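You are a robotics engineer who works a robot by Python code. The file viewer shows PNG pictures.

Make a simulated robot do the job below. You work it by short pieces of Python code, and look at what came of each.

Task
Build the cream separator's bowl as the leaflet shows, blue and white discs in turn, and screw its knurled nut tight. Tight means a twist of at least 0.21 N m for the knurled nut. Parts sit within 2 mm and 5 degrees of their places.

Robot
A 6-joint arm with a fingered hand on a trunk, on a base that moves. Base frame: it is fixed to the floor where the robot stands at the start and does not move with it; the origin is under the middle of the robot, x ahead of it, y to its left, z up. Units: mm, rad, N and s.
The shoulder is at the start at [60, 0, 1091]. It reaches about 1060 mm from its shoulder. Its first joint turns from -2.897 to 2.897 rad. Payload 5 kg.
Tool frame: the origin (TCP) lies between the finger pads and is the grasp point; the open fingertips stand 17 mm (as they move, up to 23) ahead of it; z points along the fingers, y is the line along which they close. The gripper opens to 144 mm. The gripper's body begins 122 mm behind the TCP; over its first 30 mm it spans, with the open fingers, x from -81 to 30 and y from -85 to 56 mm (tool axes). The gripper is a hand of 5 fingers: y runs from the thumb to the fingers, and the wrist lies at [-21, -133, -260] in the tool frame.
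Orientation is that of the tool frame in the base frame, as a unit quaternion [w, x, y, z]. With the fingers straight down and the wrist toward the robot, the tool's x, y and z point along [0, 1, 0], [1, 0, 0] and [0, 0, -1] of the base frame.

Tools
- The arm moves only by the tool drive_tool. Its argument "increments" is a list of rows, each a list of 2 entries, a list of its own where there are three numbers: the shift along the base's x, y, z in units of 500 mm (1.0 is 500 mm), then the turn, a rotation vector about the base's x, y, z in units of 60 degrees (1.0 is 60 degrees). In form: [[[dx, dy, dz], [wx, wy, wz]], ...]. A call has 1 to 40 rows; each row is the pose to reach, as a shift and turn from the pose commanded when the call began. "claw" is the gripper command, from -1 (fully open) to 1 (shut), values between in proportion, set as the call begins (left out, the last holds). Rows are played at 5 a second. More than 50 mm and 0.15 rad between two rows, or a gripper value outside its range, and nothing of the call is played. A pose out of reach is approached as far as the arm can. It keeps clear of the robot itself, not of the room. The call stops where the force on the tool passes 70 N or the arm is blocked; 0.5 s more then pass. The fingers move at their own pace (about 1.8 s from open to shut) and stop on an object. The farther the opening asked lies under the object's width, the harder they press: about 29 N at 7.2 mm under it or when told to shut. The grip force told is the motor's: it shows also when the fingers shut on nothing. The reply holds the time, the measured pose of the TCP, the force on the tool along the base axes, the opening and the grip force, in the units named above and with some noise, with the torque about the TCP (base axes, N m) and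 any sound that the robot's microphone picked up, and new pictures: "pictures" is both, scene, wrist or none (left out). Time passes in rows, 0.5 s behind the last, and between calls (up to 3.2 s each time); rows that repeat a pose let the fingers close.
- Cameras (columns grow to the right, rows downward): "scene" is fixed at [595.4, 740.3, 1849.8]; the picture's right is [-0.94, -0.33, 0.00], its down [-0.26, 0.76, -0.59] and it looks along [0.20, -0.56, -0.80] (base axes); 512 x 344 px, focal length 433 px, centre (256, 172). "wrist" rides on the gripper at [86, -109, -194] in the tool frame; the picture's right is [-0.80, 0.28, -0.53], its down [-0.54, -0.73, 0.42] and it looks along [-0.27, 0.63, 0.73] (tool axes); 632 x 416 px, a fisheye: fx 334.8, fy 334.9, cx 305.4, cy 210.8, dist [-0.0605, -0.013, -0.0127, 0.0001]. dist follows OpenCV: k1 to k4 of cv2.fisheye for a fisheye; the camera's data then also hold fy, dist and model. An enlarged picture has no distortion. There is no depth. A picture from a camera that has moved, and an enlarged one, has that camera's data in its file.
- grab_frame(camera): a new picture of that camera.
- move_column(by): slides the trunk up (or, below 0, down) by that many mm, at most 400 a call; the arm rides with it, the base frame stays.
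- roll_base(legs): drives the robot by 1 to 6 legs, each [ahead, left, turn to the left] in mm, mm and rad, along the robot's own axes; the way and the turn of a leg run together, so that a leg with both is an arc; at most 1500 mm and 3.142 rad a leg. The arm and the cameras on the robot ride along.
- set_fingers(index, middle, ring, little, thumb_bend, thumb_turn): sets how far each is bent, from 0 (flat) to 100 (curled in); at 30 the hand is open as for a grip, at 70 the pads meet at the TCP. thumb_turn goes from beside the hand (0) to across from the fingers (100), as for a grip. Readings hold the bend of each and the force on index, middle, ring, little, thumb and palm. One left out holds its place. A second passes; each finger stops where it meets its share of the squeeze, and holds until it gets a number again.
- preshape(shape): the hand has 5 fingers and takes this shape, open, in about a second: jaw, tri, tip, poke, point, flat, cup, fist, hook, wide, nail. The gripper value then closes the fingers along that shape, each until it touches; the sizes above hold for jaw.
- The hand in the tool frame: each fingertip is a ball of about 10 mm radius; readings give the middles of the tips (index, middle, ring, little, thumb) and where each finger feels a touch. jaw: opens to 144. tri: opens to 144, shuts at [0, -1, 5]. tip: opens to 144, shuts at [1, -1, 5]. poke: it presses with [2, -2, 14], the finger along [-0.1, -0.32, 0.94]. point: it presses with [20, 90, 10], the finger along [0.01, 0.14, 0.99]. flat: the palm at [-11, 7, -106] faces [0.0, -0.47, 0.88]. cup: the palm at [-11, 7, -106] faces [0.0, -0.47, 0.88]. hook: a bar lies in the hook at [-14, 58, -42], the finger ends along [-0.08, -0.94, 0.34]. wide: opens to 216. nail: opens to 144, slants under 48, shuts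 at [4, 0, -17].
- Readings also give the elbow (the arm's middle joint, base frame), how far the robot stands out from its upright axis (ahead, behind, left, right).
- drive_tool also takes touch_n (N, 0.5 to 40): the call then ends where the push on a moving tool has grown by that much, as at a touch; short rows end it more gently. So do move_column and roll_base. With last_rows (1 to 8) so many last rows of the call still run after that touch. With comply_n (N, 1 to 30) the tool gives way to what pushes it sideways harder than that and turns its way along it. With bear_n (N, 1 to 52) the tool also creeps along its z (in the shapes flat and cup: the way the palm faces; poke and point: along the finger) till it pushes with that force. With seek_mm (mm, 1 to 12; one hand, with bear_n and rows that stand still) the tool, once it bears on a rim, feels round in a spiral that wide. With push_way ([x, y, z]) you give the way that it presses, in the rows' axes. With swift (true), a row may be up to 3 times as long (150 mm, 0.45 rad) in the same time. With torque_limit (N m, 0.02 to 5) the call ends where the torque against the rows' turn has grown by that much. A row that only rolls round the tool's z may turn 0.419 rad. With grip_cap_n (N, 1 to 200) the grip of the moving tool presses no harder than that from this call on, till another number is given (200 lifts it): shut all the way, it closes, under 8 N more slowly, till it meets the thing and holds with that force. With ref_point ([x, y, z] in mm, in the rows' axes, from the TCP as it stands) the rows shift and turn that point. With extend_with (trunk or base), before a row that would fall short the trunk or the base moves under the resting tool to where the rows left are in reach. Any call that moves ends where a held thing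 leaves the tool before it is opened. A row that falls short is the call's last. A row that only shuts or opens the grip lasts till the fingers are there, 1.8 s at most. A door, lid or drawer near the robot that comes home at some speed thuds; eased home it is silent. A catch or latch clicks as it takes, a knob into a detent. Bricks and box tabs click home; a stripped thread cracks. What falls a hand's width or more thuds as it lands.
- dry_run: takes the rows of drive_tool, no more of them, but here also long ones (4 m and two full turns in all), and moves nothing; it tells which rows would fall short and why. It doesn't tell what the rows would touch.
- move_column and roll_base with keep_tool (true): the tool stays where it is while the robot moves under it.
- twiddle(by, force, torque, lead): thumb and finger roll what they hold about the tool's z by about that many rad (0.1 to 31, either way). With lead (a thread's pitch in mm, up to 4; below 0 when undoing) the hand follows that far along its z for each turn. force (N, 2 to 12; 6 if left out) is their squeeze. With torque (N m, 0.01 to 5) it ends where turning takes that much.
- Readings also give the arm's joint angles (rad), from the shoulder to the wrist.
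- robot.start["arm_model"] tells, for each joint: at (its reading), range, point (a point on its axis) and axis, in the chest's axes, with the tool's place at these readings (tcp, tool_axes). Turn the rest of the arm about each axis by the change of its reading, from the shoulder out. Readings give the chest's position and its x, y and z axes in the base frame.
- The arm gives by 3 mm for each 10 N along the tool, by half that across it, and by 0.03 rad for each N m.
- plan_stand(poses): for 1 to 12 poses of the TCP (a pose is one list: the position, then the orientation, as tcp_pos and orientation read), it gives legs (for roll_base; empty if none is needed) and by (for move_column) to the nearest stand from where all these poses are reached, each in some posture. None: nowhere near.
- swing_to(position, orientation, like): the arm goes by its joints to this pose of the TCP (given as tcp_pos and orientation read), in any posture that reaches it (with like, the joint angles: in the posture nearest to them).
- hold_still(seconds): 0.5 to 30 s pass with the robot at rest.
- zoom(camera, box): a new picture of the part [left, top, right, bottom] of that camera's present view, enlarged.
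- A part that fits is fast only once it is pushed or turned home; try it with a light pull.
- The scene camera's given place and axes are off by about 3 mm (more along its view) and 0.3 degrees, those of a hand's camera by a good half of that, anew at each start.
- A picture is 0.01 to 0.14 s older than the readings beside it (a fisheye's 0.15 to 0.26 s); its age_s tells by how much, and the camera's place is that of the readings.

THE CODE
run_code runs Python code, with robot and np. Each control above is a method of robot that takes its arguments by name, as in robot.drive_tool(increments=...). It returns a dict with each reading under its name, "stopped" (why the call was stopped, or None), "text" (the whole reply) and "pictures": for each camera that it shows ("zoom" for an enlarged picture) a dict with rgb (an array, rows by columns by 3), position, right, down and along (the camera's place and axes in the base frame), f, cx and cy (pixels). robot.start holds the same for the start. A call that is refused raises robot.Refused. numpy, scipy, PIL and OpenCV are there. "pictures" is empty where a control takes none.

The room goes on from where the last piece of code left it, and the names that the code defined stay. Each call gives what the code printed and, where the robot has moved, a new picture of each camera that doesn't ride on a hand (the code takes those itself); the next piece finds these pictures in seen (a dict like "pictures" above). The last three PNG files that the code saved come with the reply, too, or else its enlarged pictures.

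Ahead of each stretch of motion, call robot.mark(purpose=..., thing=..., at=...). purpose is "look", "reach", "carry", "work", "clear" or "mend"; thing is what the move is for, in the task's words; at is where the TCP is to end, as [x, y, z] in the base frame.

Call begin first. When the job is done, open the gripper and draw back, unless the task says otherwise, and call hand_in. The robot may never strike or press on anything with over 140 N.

Request:
begin()

```text
The code runs in /workdir/runs/start0.
time: 0.0
tcp_pos: [405.3, -209.6, 1146.3]
orientation: [0.0, 0.707, 0.707, 0.0]
contact_force: [1.1, -0.8, -0.7]
torque: [-0.01, 0.0, -0.01]
finger_gap: 143.5
grip_force: 0.0
shape: jaw
bend: [30.0, 30.0, 30.0, 30.0, 30.0, 97.0]
finger forces: [0.0, 0.0, 0.1, 0.0, 0.0, 0.0]
fingertips: [[8.8, 81.3, 4.3], [-15.8, 82.0, 6.3], [-39.5, 82.9, 0.4], [-60.7, 79.6, -26.5], [-0.1, -83.0, 3.3]]
joint angles: [0.829, -0.391, 0.0, 2.121, 0.222, 1.192, -1.356]
elbow: [-5.5, 72.4, 1431.1]
trunk travel left (down, up): [-500.0, 90.0]
robot x, y, heading: [0.0, -3.2, -0.002]
stands out: [512.0, 319.0, 319.0, 319.0]
chest position: [0.8, -0.0, 1090.1]
chest axes: [[1.0, 0.0, -0.0001], [0.0, 1.0, 0.0], [0.0001, 0.0, 1.0]]
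at 0 s; pictures: scene
```

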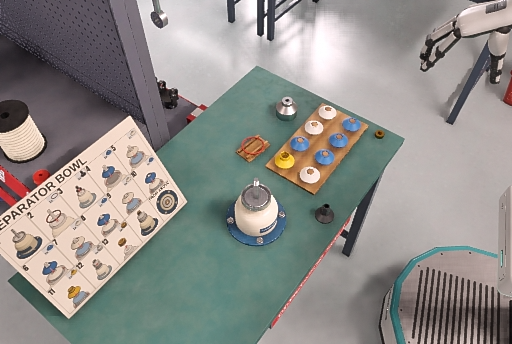

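```python
from PIL import Image
import os
print(robot.start.keys())
print(robot.start['arm_model'])
def save(p,name,scale=1):
    im=Image.fromarray(p['rgb'])
    if scale!=1: im=im.resize((int(im.width*scale),int(im.height*scale)),Image.LANCZOS)
    im.save(name)
r=robot.zoom(camera='scene',box=[0,110,200,320])
print(r['text'])
p=r['pictures']['zoom']; print({k:v for k,v in p.items() if k!='rgb'},p['rgb'].shape)
save(p,'leaf.png',2)
r=robot.zoom(camera='scene',box=[220,80,400,250])
save(r['pictures']['zoom'],'parts.png',2)
print({k:v for k,v in robot.start['pictures']['scene'].items() if k!='rgb'})
```

```text
dict_keys(['stopped', 'text', 'time', 'tcp_pos', 'orientation', 'contact_force', 'torque', 'finger_gap', 'grip_force', 'shape', 'bend', 'finger forces', 'fingertips', 'joint angles', 'elbow', 'trunk travel left (down, up)', 'robot x, y, heading', 'stands out', 'chest position', 'chest axes', 'pictures', 'arm_model'])
{'at': [0.82851, -0.39165, 0.0, 2.1211, 0.22235, 1.19119, -1.3556], 'range': [[-2.86234, 2.86234], [-1.46608, 2.05949], [0.0, 0.0], [0.03491, 2.56563], [-2.86234, 2.86234], [-2.86234, 2.86234], [-3.00197, 3.00197]], 'point': [[59.9, 0.0, -171.4], [59.9, 0.0, 0.2], [32.5, 29.8, 98.3], [-6.9, 72.8, 342.1], [84.9, -27.3, 360.0], [271.1, -230.3, 316.0], [313.2, -230.3, 260.1]], 'axis': [[0.0001, 0.0, -1.0], [0.7369, 0.676, 0.0001], [0.0, 0.0, 0.0], [0.7369, 0.676, 0.0001], [0.6676, -0.7276, -0.158], [0.9766, 0.1848, 0.1097], [0.6018, -0.0001, -0.7986]], 'slides': [False, False, False, False, False, False, False], 'tcp': [404.5, -209.0, 55.8], 'tool_axes': [[0.0001, 1.0, -0.0001], [1.0, -0.0001, 0.0], [0.0, -0.0001, -1.0]]}
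1.64 times; it has an f, cx and cy of its own
{'position': array([ 595.4,  740.3, 1849.8]), 'right': array([-0.9445, -0.3285,  0.    ]), 'down': array([-0.2641,  0.7593, -0.5947]), 'along': array([ 0.1954, -0.5617, -0.8039]), 'f': 709.2, 'cx': 419.4, 'cy': 101.6, 'age_s': 0.03} (344, 512, 3)
{'position': array([ 595.4,  740.3, 1849.8]), 'right': array([-0.9445, -0.3285,  0.    ]), 'down': array([-0.2641,  0.7593, -0.5947]), 'along': array([ 0.1954, -0.5617, -0.8039]), 'f': 432.9, 'cx': 256.0, 'cy': 172.0, 'age_s': 0.03}
at 0 s; pictures: leaf.png, parts.png
```

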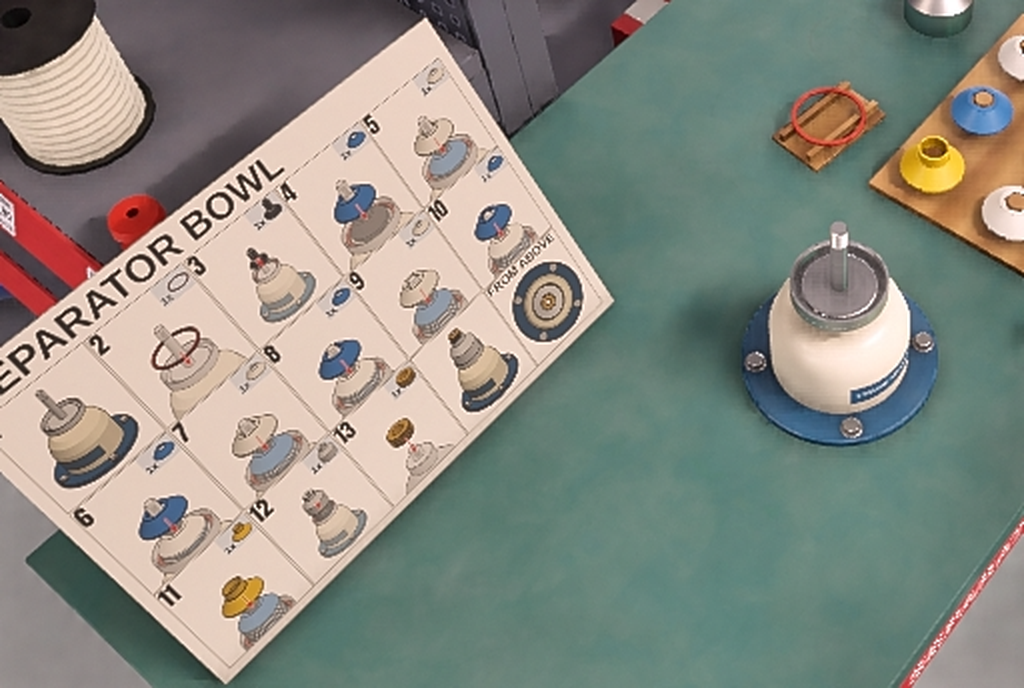

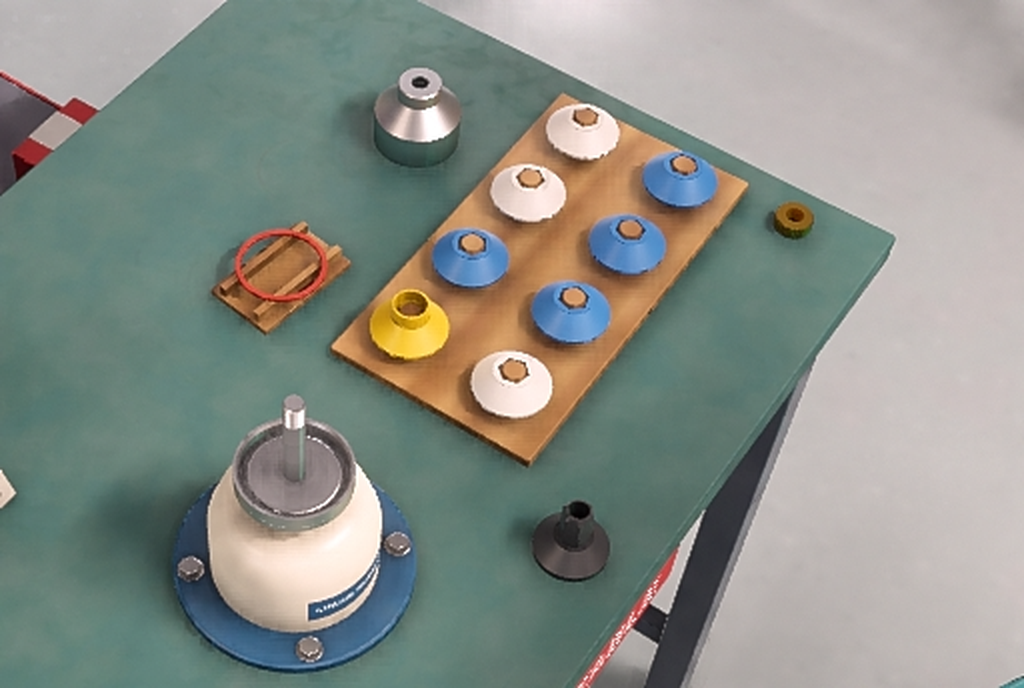

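```python
import cv2
def zoom(box,name=None,cam='scene',scale=2):
    r=robot.zoom(camera=cam,box=box); p=r['pictures']['zoom']
    if name: save(p,name,scale)
    return p
def rotz(box,name,ang,scale=2.5):
    p=zoom(box)
    im=Image.fromarray(p['rgb']); im=im.resize((int(im.width*scale),int(im.height*scale)),Image.LANCZOS).rotate(ang,Image.BICUBIC,expand=False); im.save(name)
rotz([-10+10,195,90,265],'l1.png',-30)
rotz([55,145,150,215],'l2.png',-30)
rotz([100,115,190,185],'l3.png',-30)
```

```text
at 0 s; pictures: l1.png, l2.png, l3.png
```

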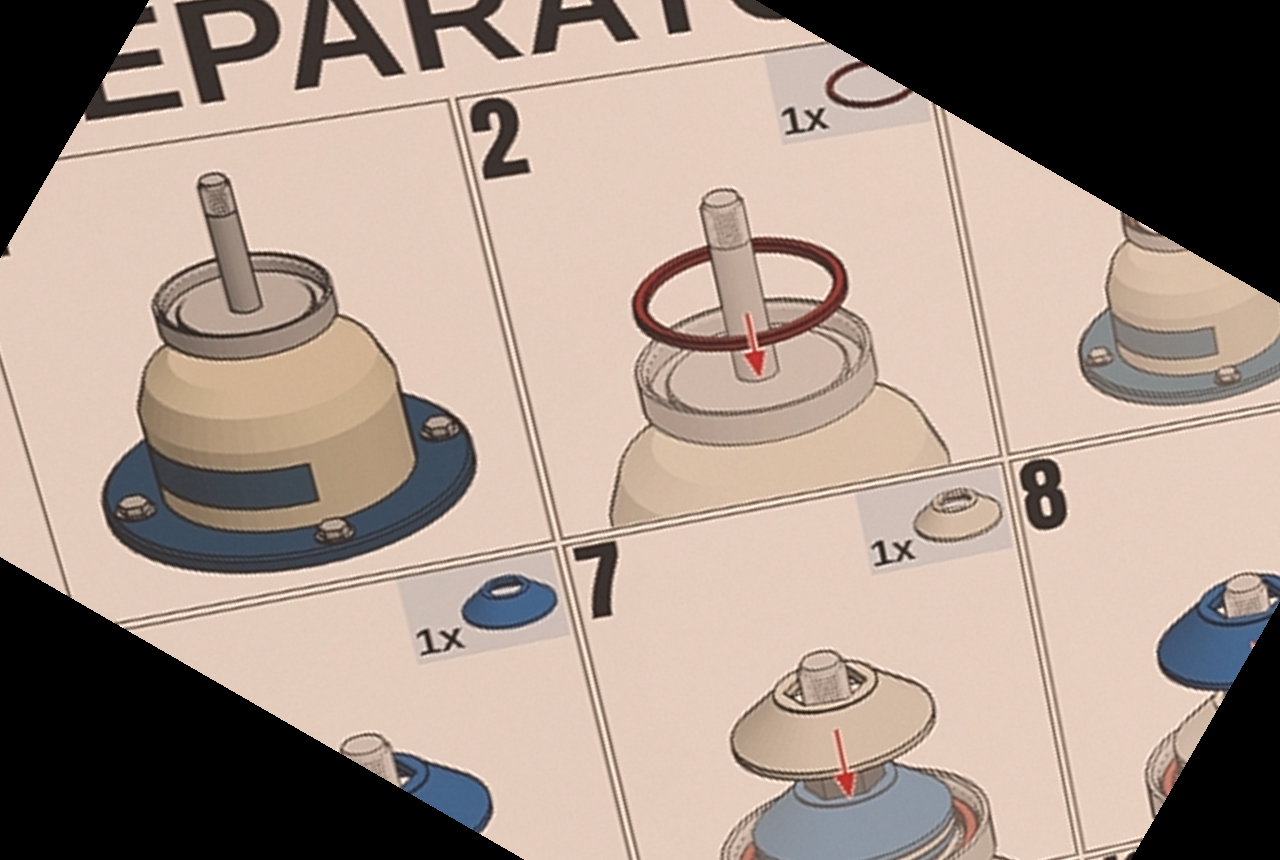

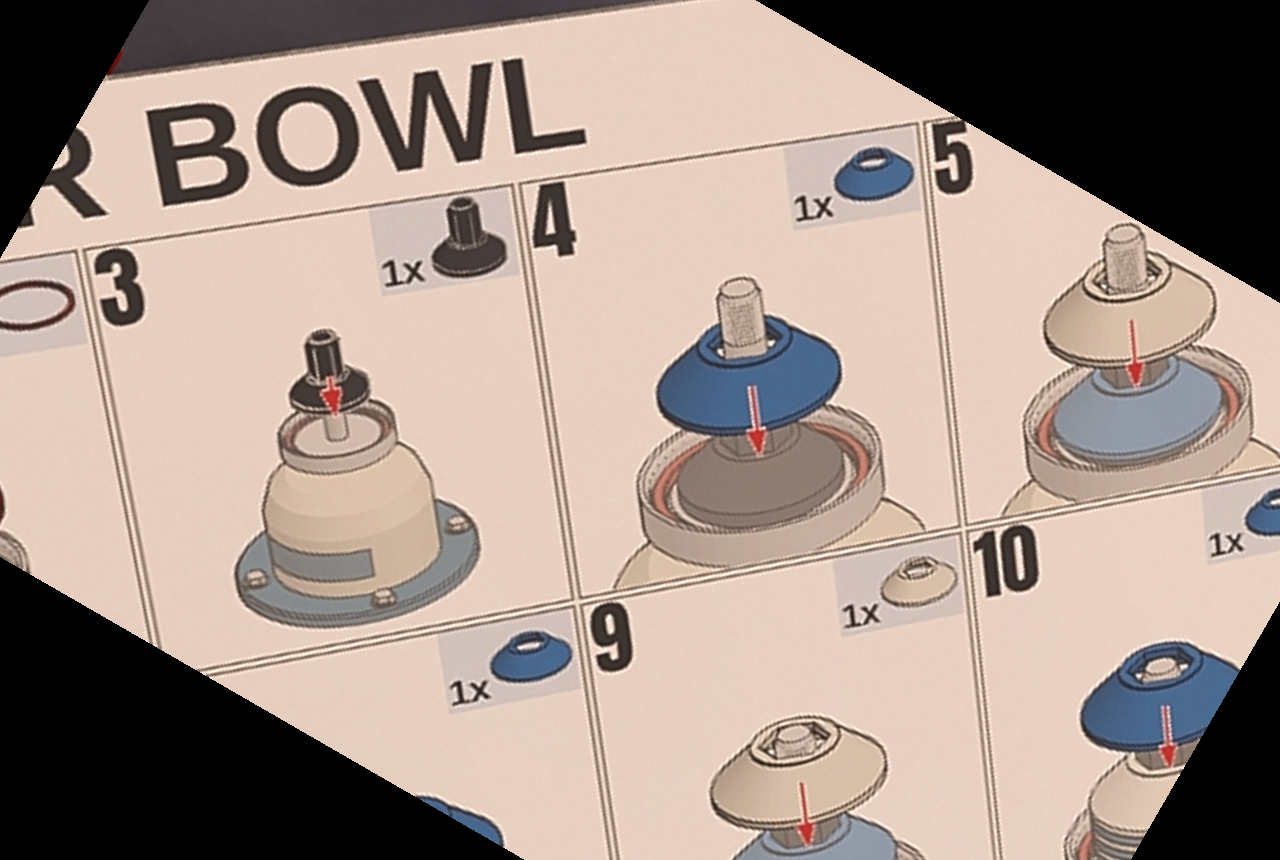

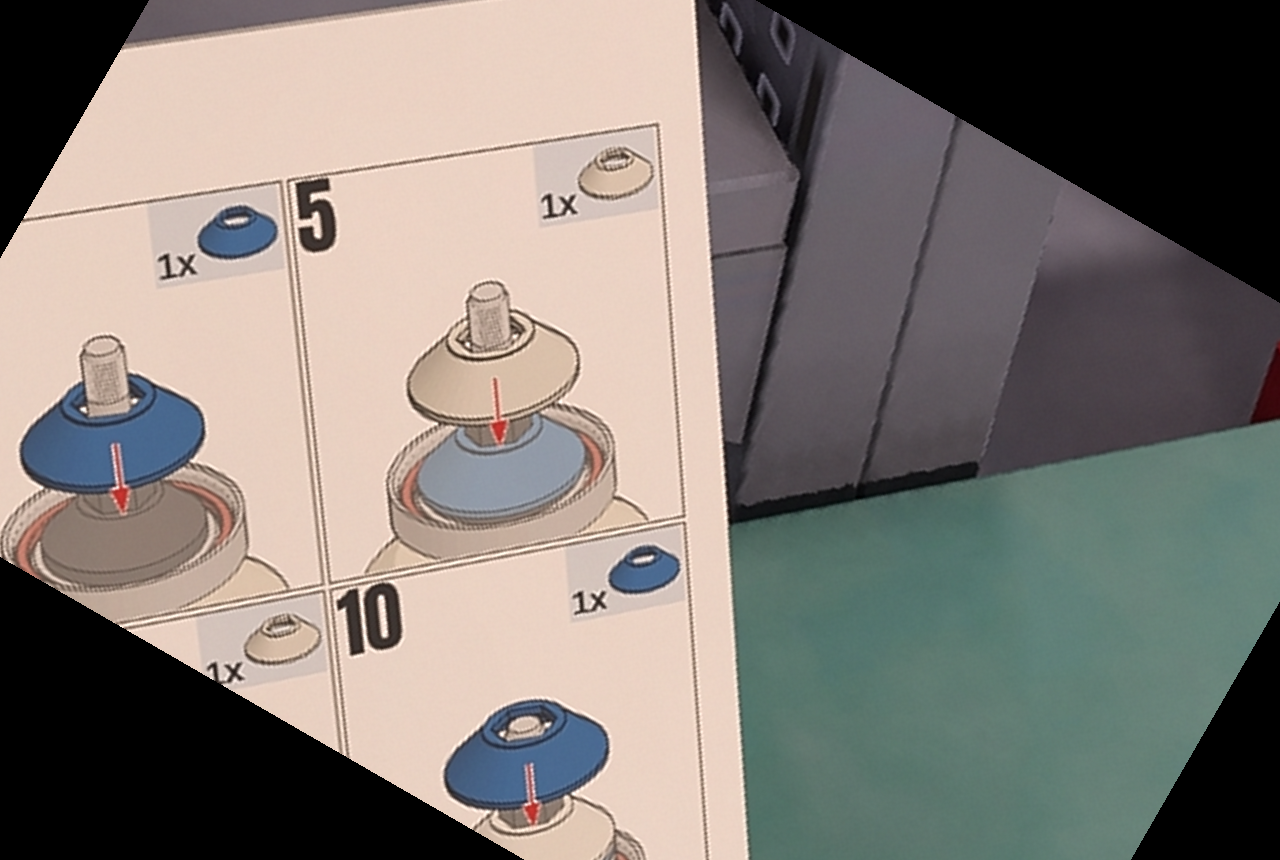

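```python
rotz([25,245,115,315],'l4.png',-30)
rotz([75,205,165,275],'l5.png',-30)
rotz([115,170,205,240],'l6.png',-30)
```

```text
at 0 s; pictures: l4.png, l5.png, l6.png
```

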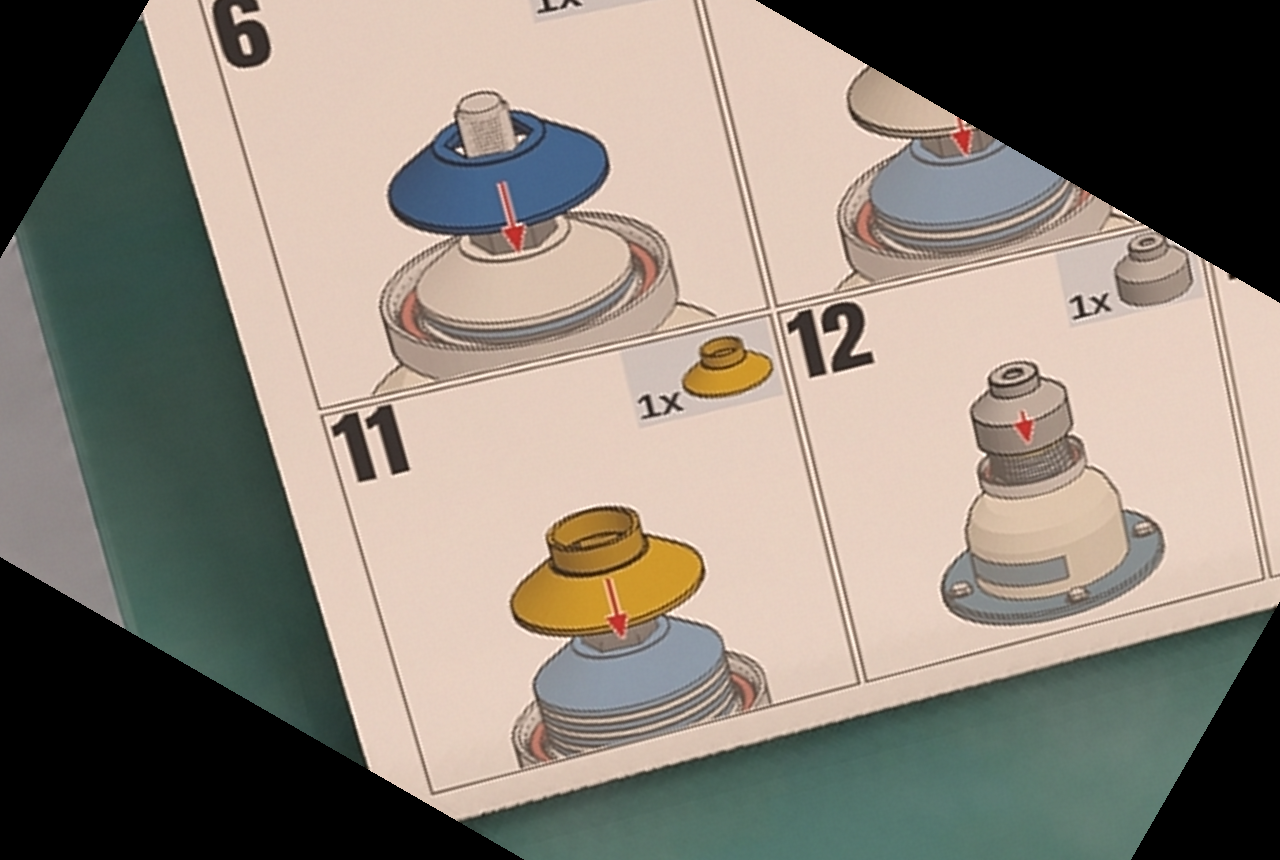

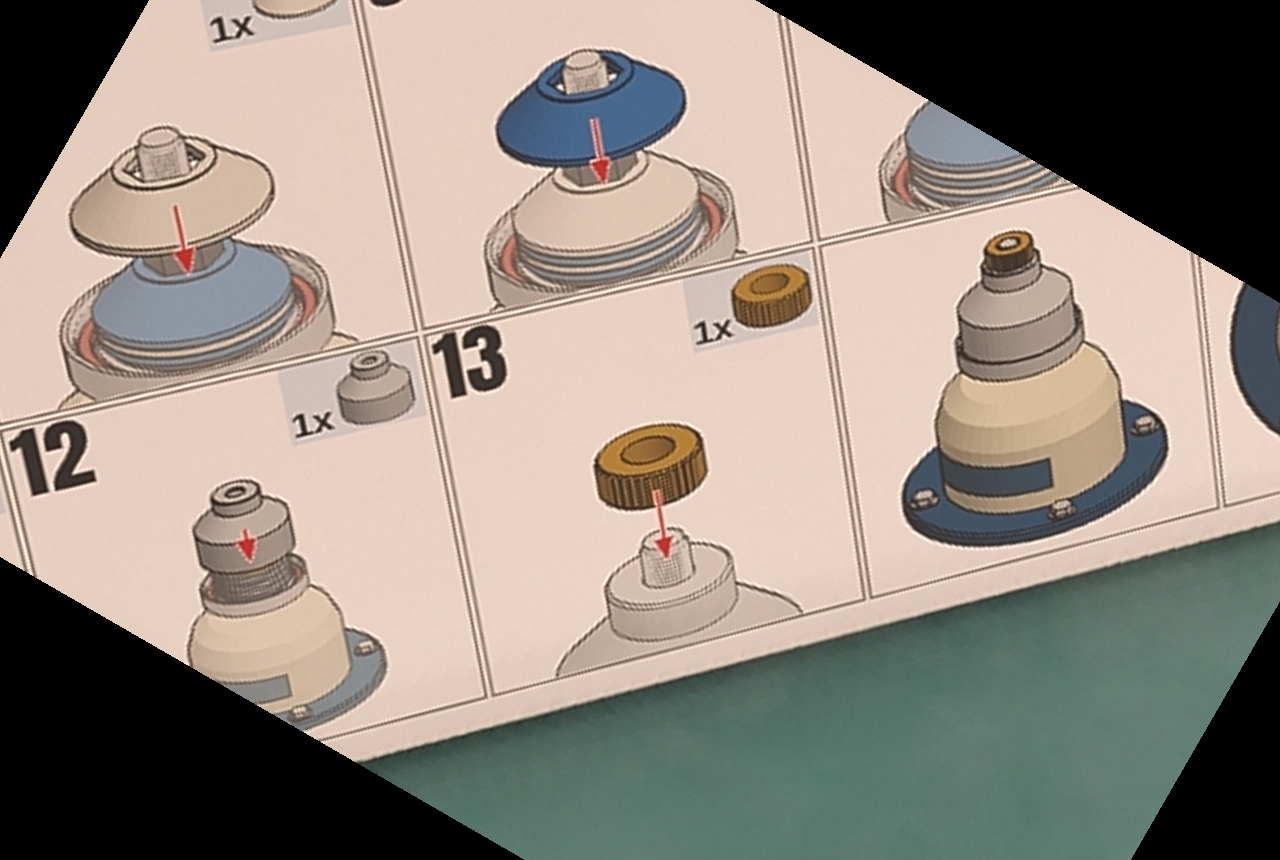

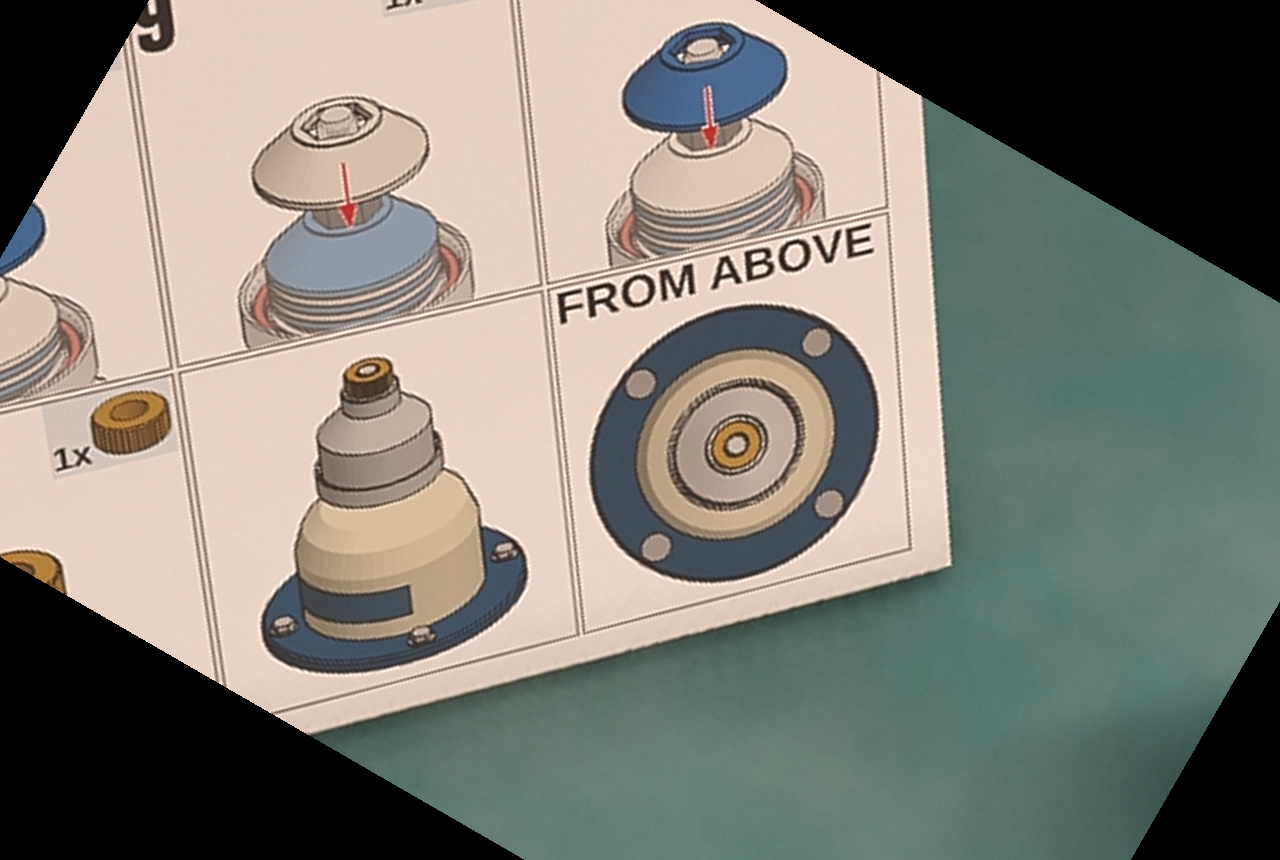

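```python
Z={}
def zz(name,cx,cy,w=60,scale=2):
    h=w*344/512
    p=zoom([cx-w/2,cy-h/2,cx+w/2,cy+h/2],name+'.png',scale=scale); Z[name]=p
    print(name,p['f'],p['cx'],p['cy'],p['rgb'].shape)
    return p
zz('base',256,205,120)
zz('dist',325,214,60)
zz('ring',253,148,60)
```

```text
base 1847.1 256.0 31.2 (344, 512, 3)
dist 3686.3 -331.5 -185.6 (344, 512, 3)
ring 3686.3 281.5 376.4 (344, 512, 3)
at 0 s; pictures: base.png, dist.png, ring.png
```

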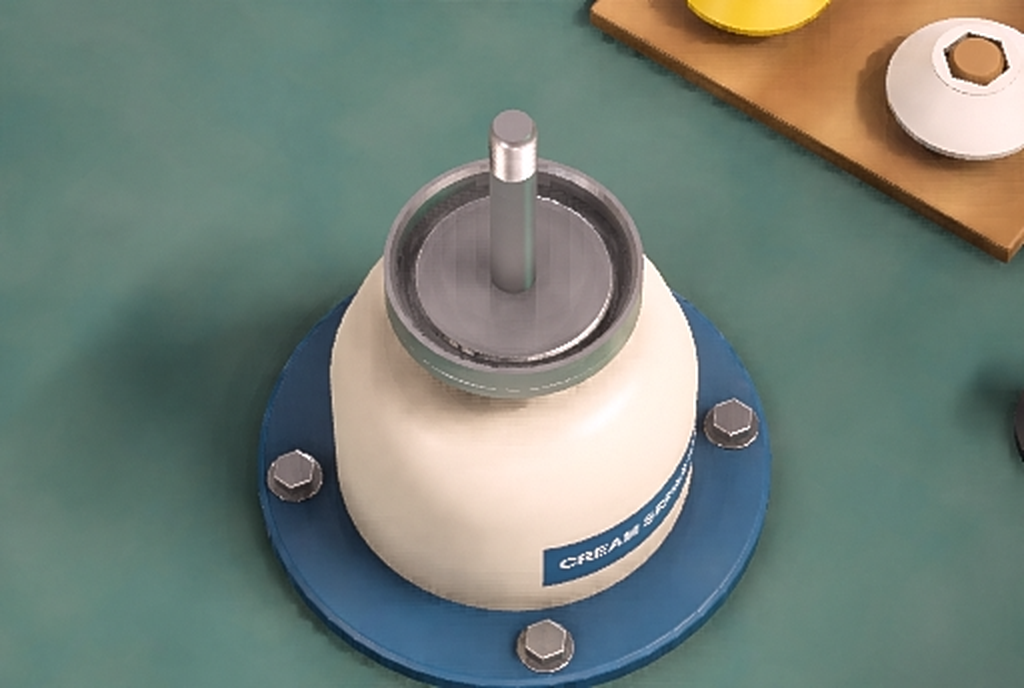

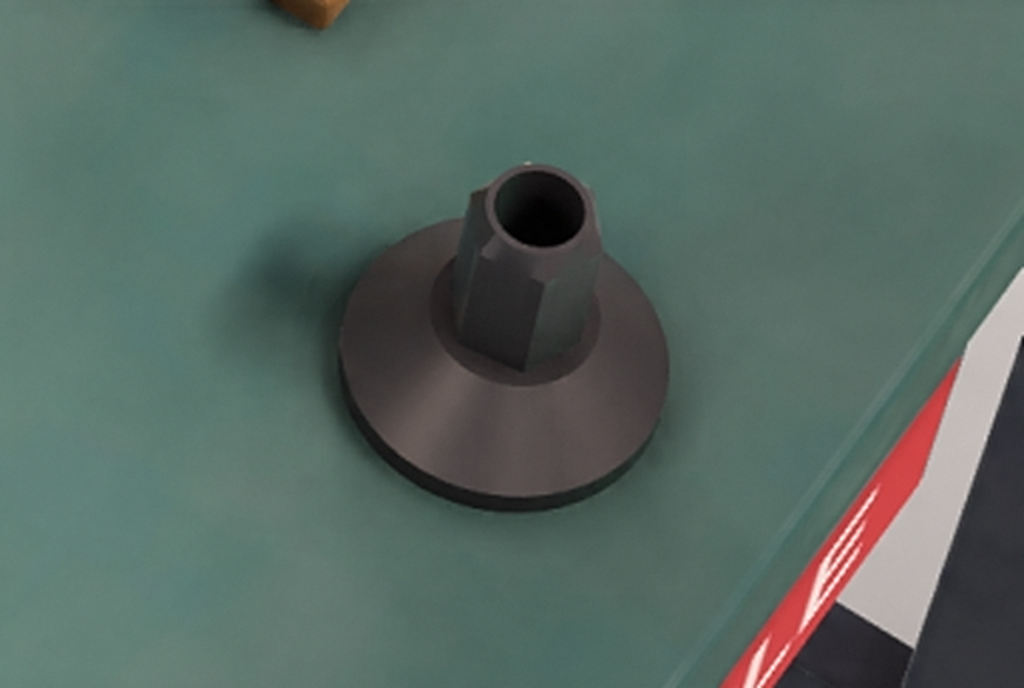

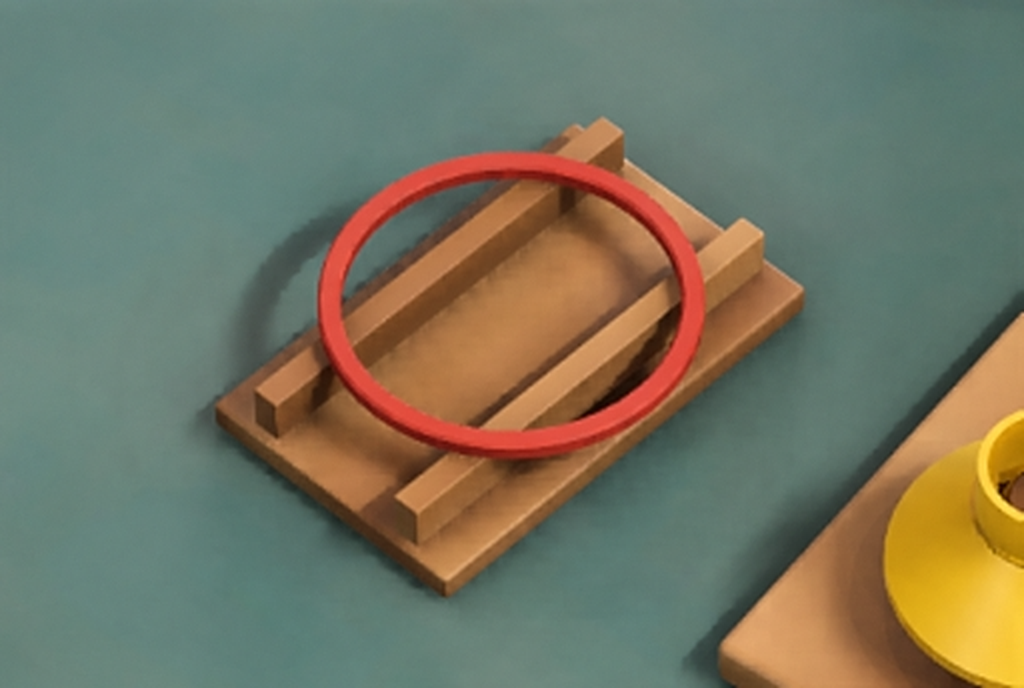

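```python
zz('d1',305,163,85)
zz('d2',333,127,85)
zz('hood',287,109,60)
```

```text
d1 2603.6 -38.7 226.1 (344, 512, 3)
d2 2603.6 -207.1 442.6 (344, 512, 3)
hood 3686.3 -8.0 708.4 (344, 512, 3)
at 0 s; pictures: d1.png, d2.png, hood.png
```

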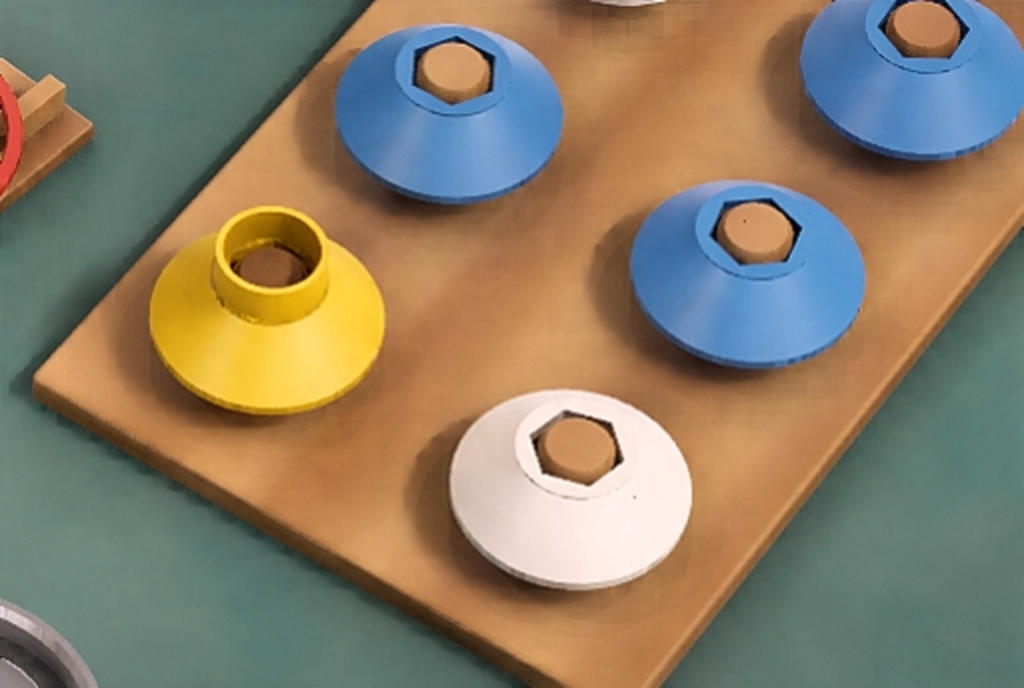

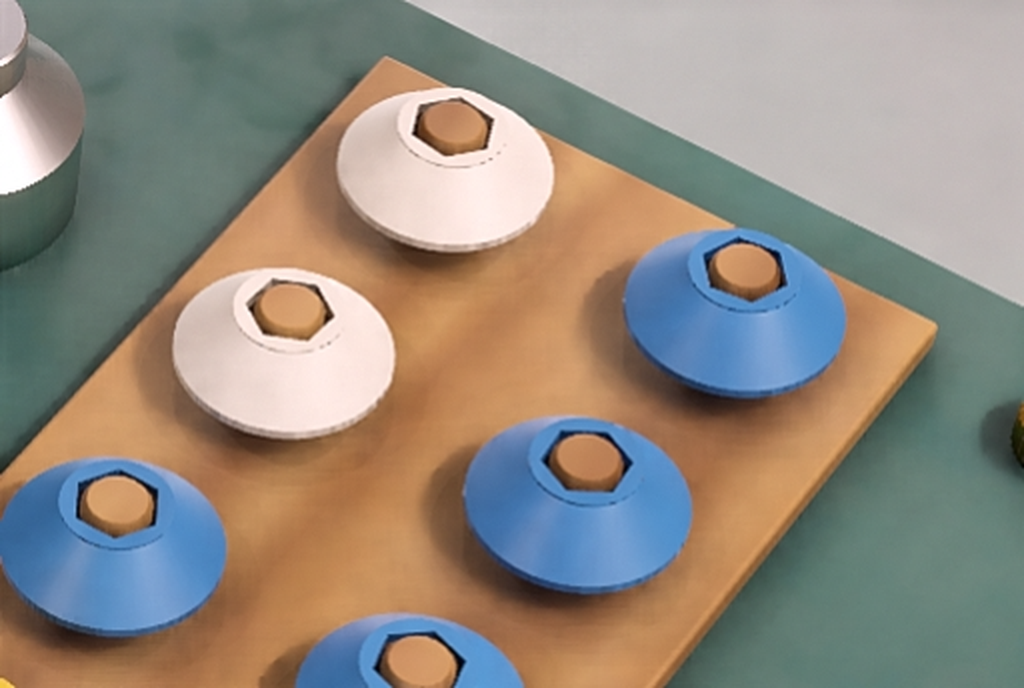

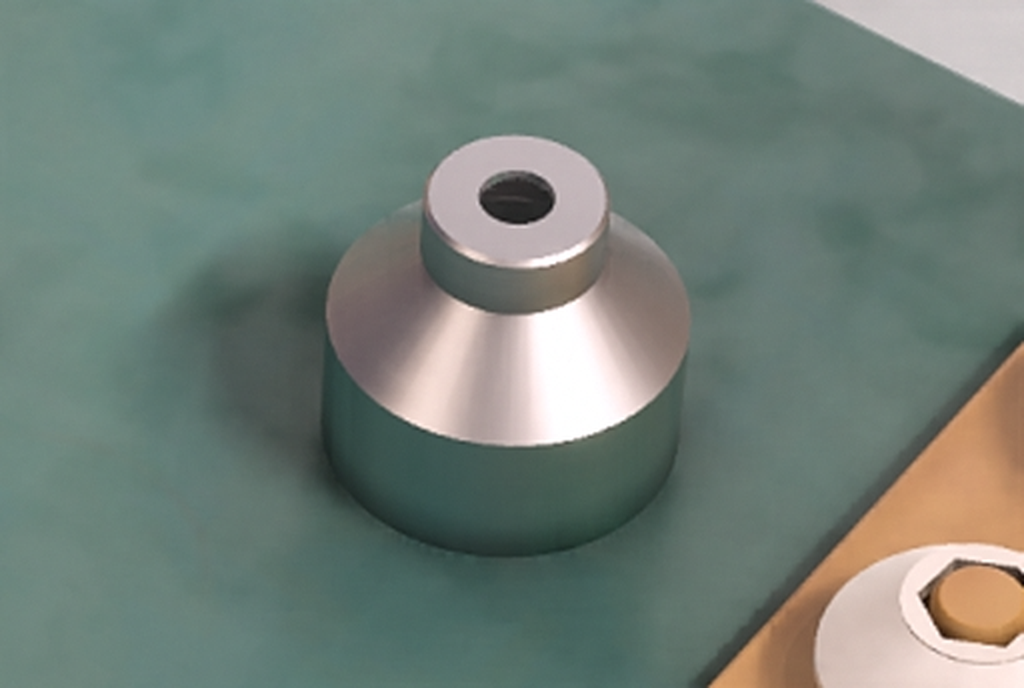

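```python
zz('nut',379,133,45)
r=robot.grab_frame(camera='wrist'); W0=r['pictures']['wrist']; save(W0,'w0.png',2)
print({k:v for k,v in W0.items() if k!='rgb'})
zz('hand',465,50,130)
```

```text
nut 4925.7 -1143.5 615.7 (344, 512, 3)
{'position': array([ 295.5, -123. , 1340. ]), 'right': array([ 0.2831, -0.7958,  0.5353]), 'down': array([-0.7258, -0.5426, -0.4228]), 'along': array([ 0.627 , -0.2688, -0.7312]), 'f': 334.8, 'cx': 305.4, 'cy': 210.8, 'fy': 334.9, 'dist': array([-0.0605, -0.013 , -0.0127,  0.0001]), 'model': 'fisheye', 'age_s': 0.19}
Traceback (most recent call last):
  File "code6", line 5, in <module>
    zz('hand',465,50,130)
    ~~^^^^^^^^^^^^^^^^^^^
  File "code4", line 5, in zz
    p=zoom([cx-w/2,cy-h/2,cx+w/2,cy+h/2],name+'.png',scale=scale); Z[name]=p
  File "code2", line 4, in zoom
    r=robot.zoom(camera=cam,box=box); p=r['pictures']['zoom']
Refused: 530.0 is not a number from 0 to 512
at 0 s; pictures: nut.png, w0.png
```

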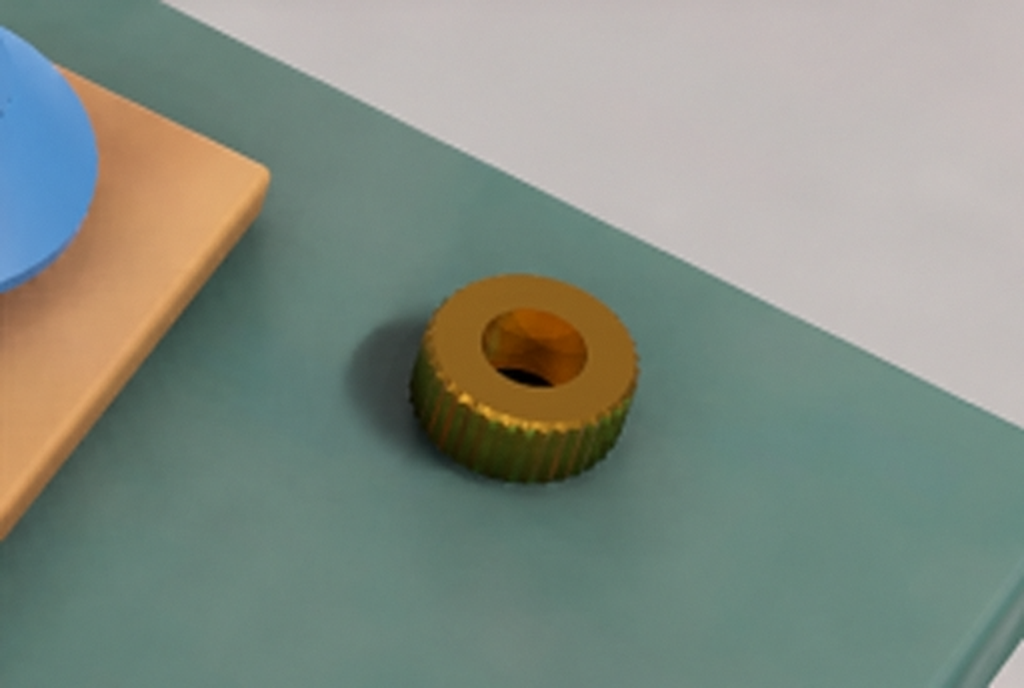

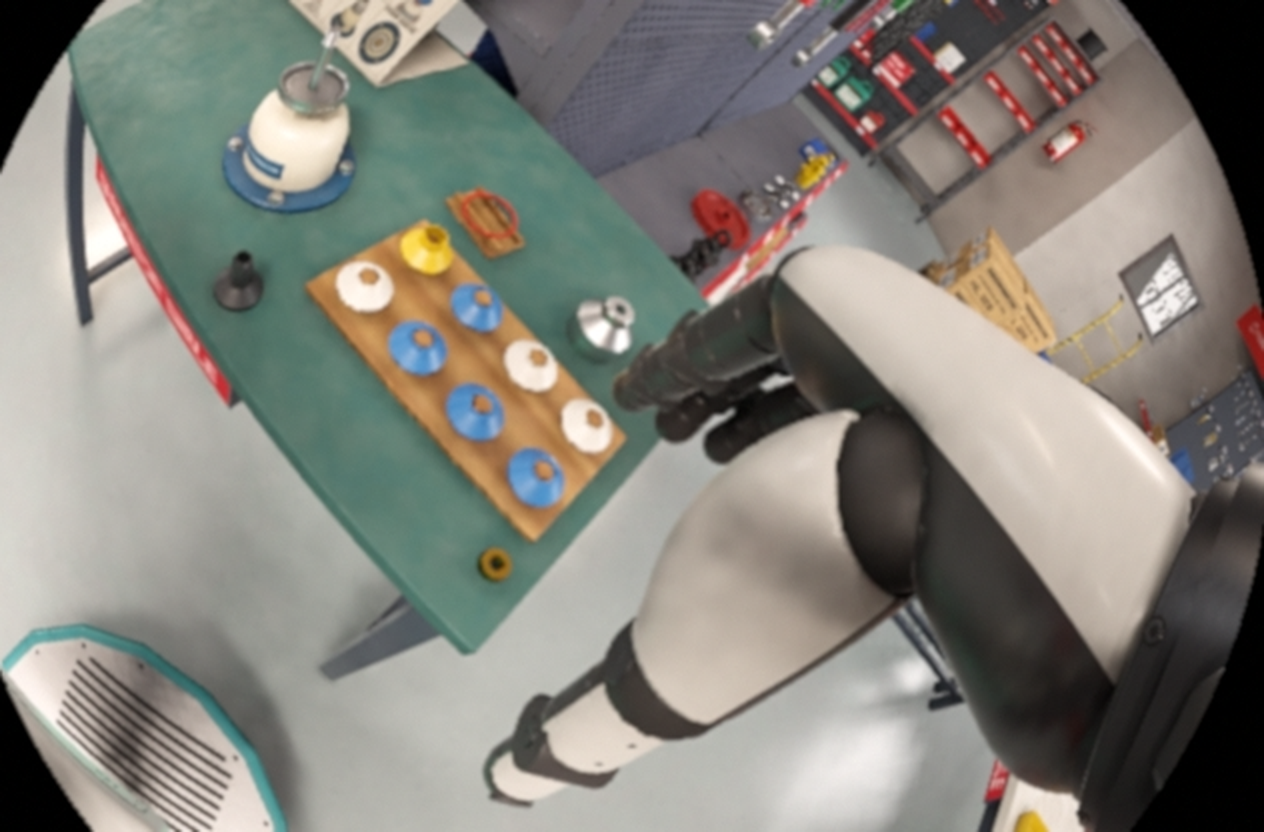

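```python
def wz(name,cx,cy,w=80,scale=2):
    h=w*416/632
    p=zoom([cx-w/2,cy-h/2,cx+w/2,cy+h/2],name+'.png',cam='wrist',scale=scale); Z[name]=p
    print(name,{k:v for k,v in p.items() if k!='rgb'},p['rgb'].shape)
    return p
wz('wbase',150,60,150)
wz('wd1',215,145,130)
wz('wd2',262,205,130)
```

```text
wbase {'position': array([ 295.5, -123. , 1340. ]), 'right': array([ 0.2831, -0.7958,  0.5353]), 'down': array([-0.7258, -0.5426, -0.4228]), 'along': array([ 0.627 , -0.2688, -0.7312]), 'f': 693.8, 'cx': 809.1, 'cy': 779.0, 'age_s': 0.19} (632, 632, 3)
wd1 {'position': array([ 295.5, -123. , 1340. ]), 'right': array([ 0.2831, -0.7958,  0.5353]), 'down': array([-0.7258, -0.5426, -0.4228]), 'along': array([ 0.627 , -0.2688, -0.7312]), 'f': 1373.4, 'cx': 736.1, 'cy': 620.2, 'age_s': 0.19} (632, 632, 3)
wd2 {'position': array([ 295.5, -123. , 1340. ]), 'right': array([ 0.2831, -0.7958,  0.5353]), 'down': array([-0.7258, -0.5426, -0.4228]), 'along': array([ 0.627 , -0.2688, -0.7312]), 'f': 1556.2, 'cx': 530.3, 'cy': 344.7, 'age_s': 0.19} (632, 632, 3)
at 0 s; pictures: wbase.png, wd1.png, wd2.png
```

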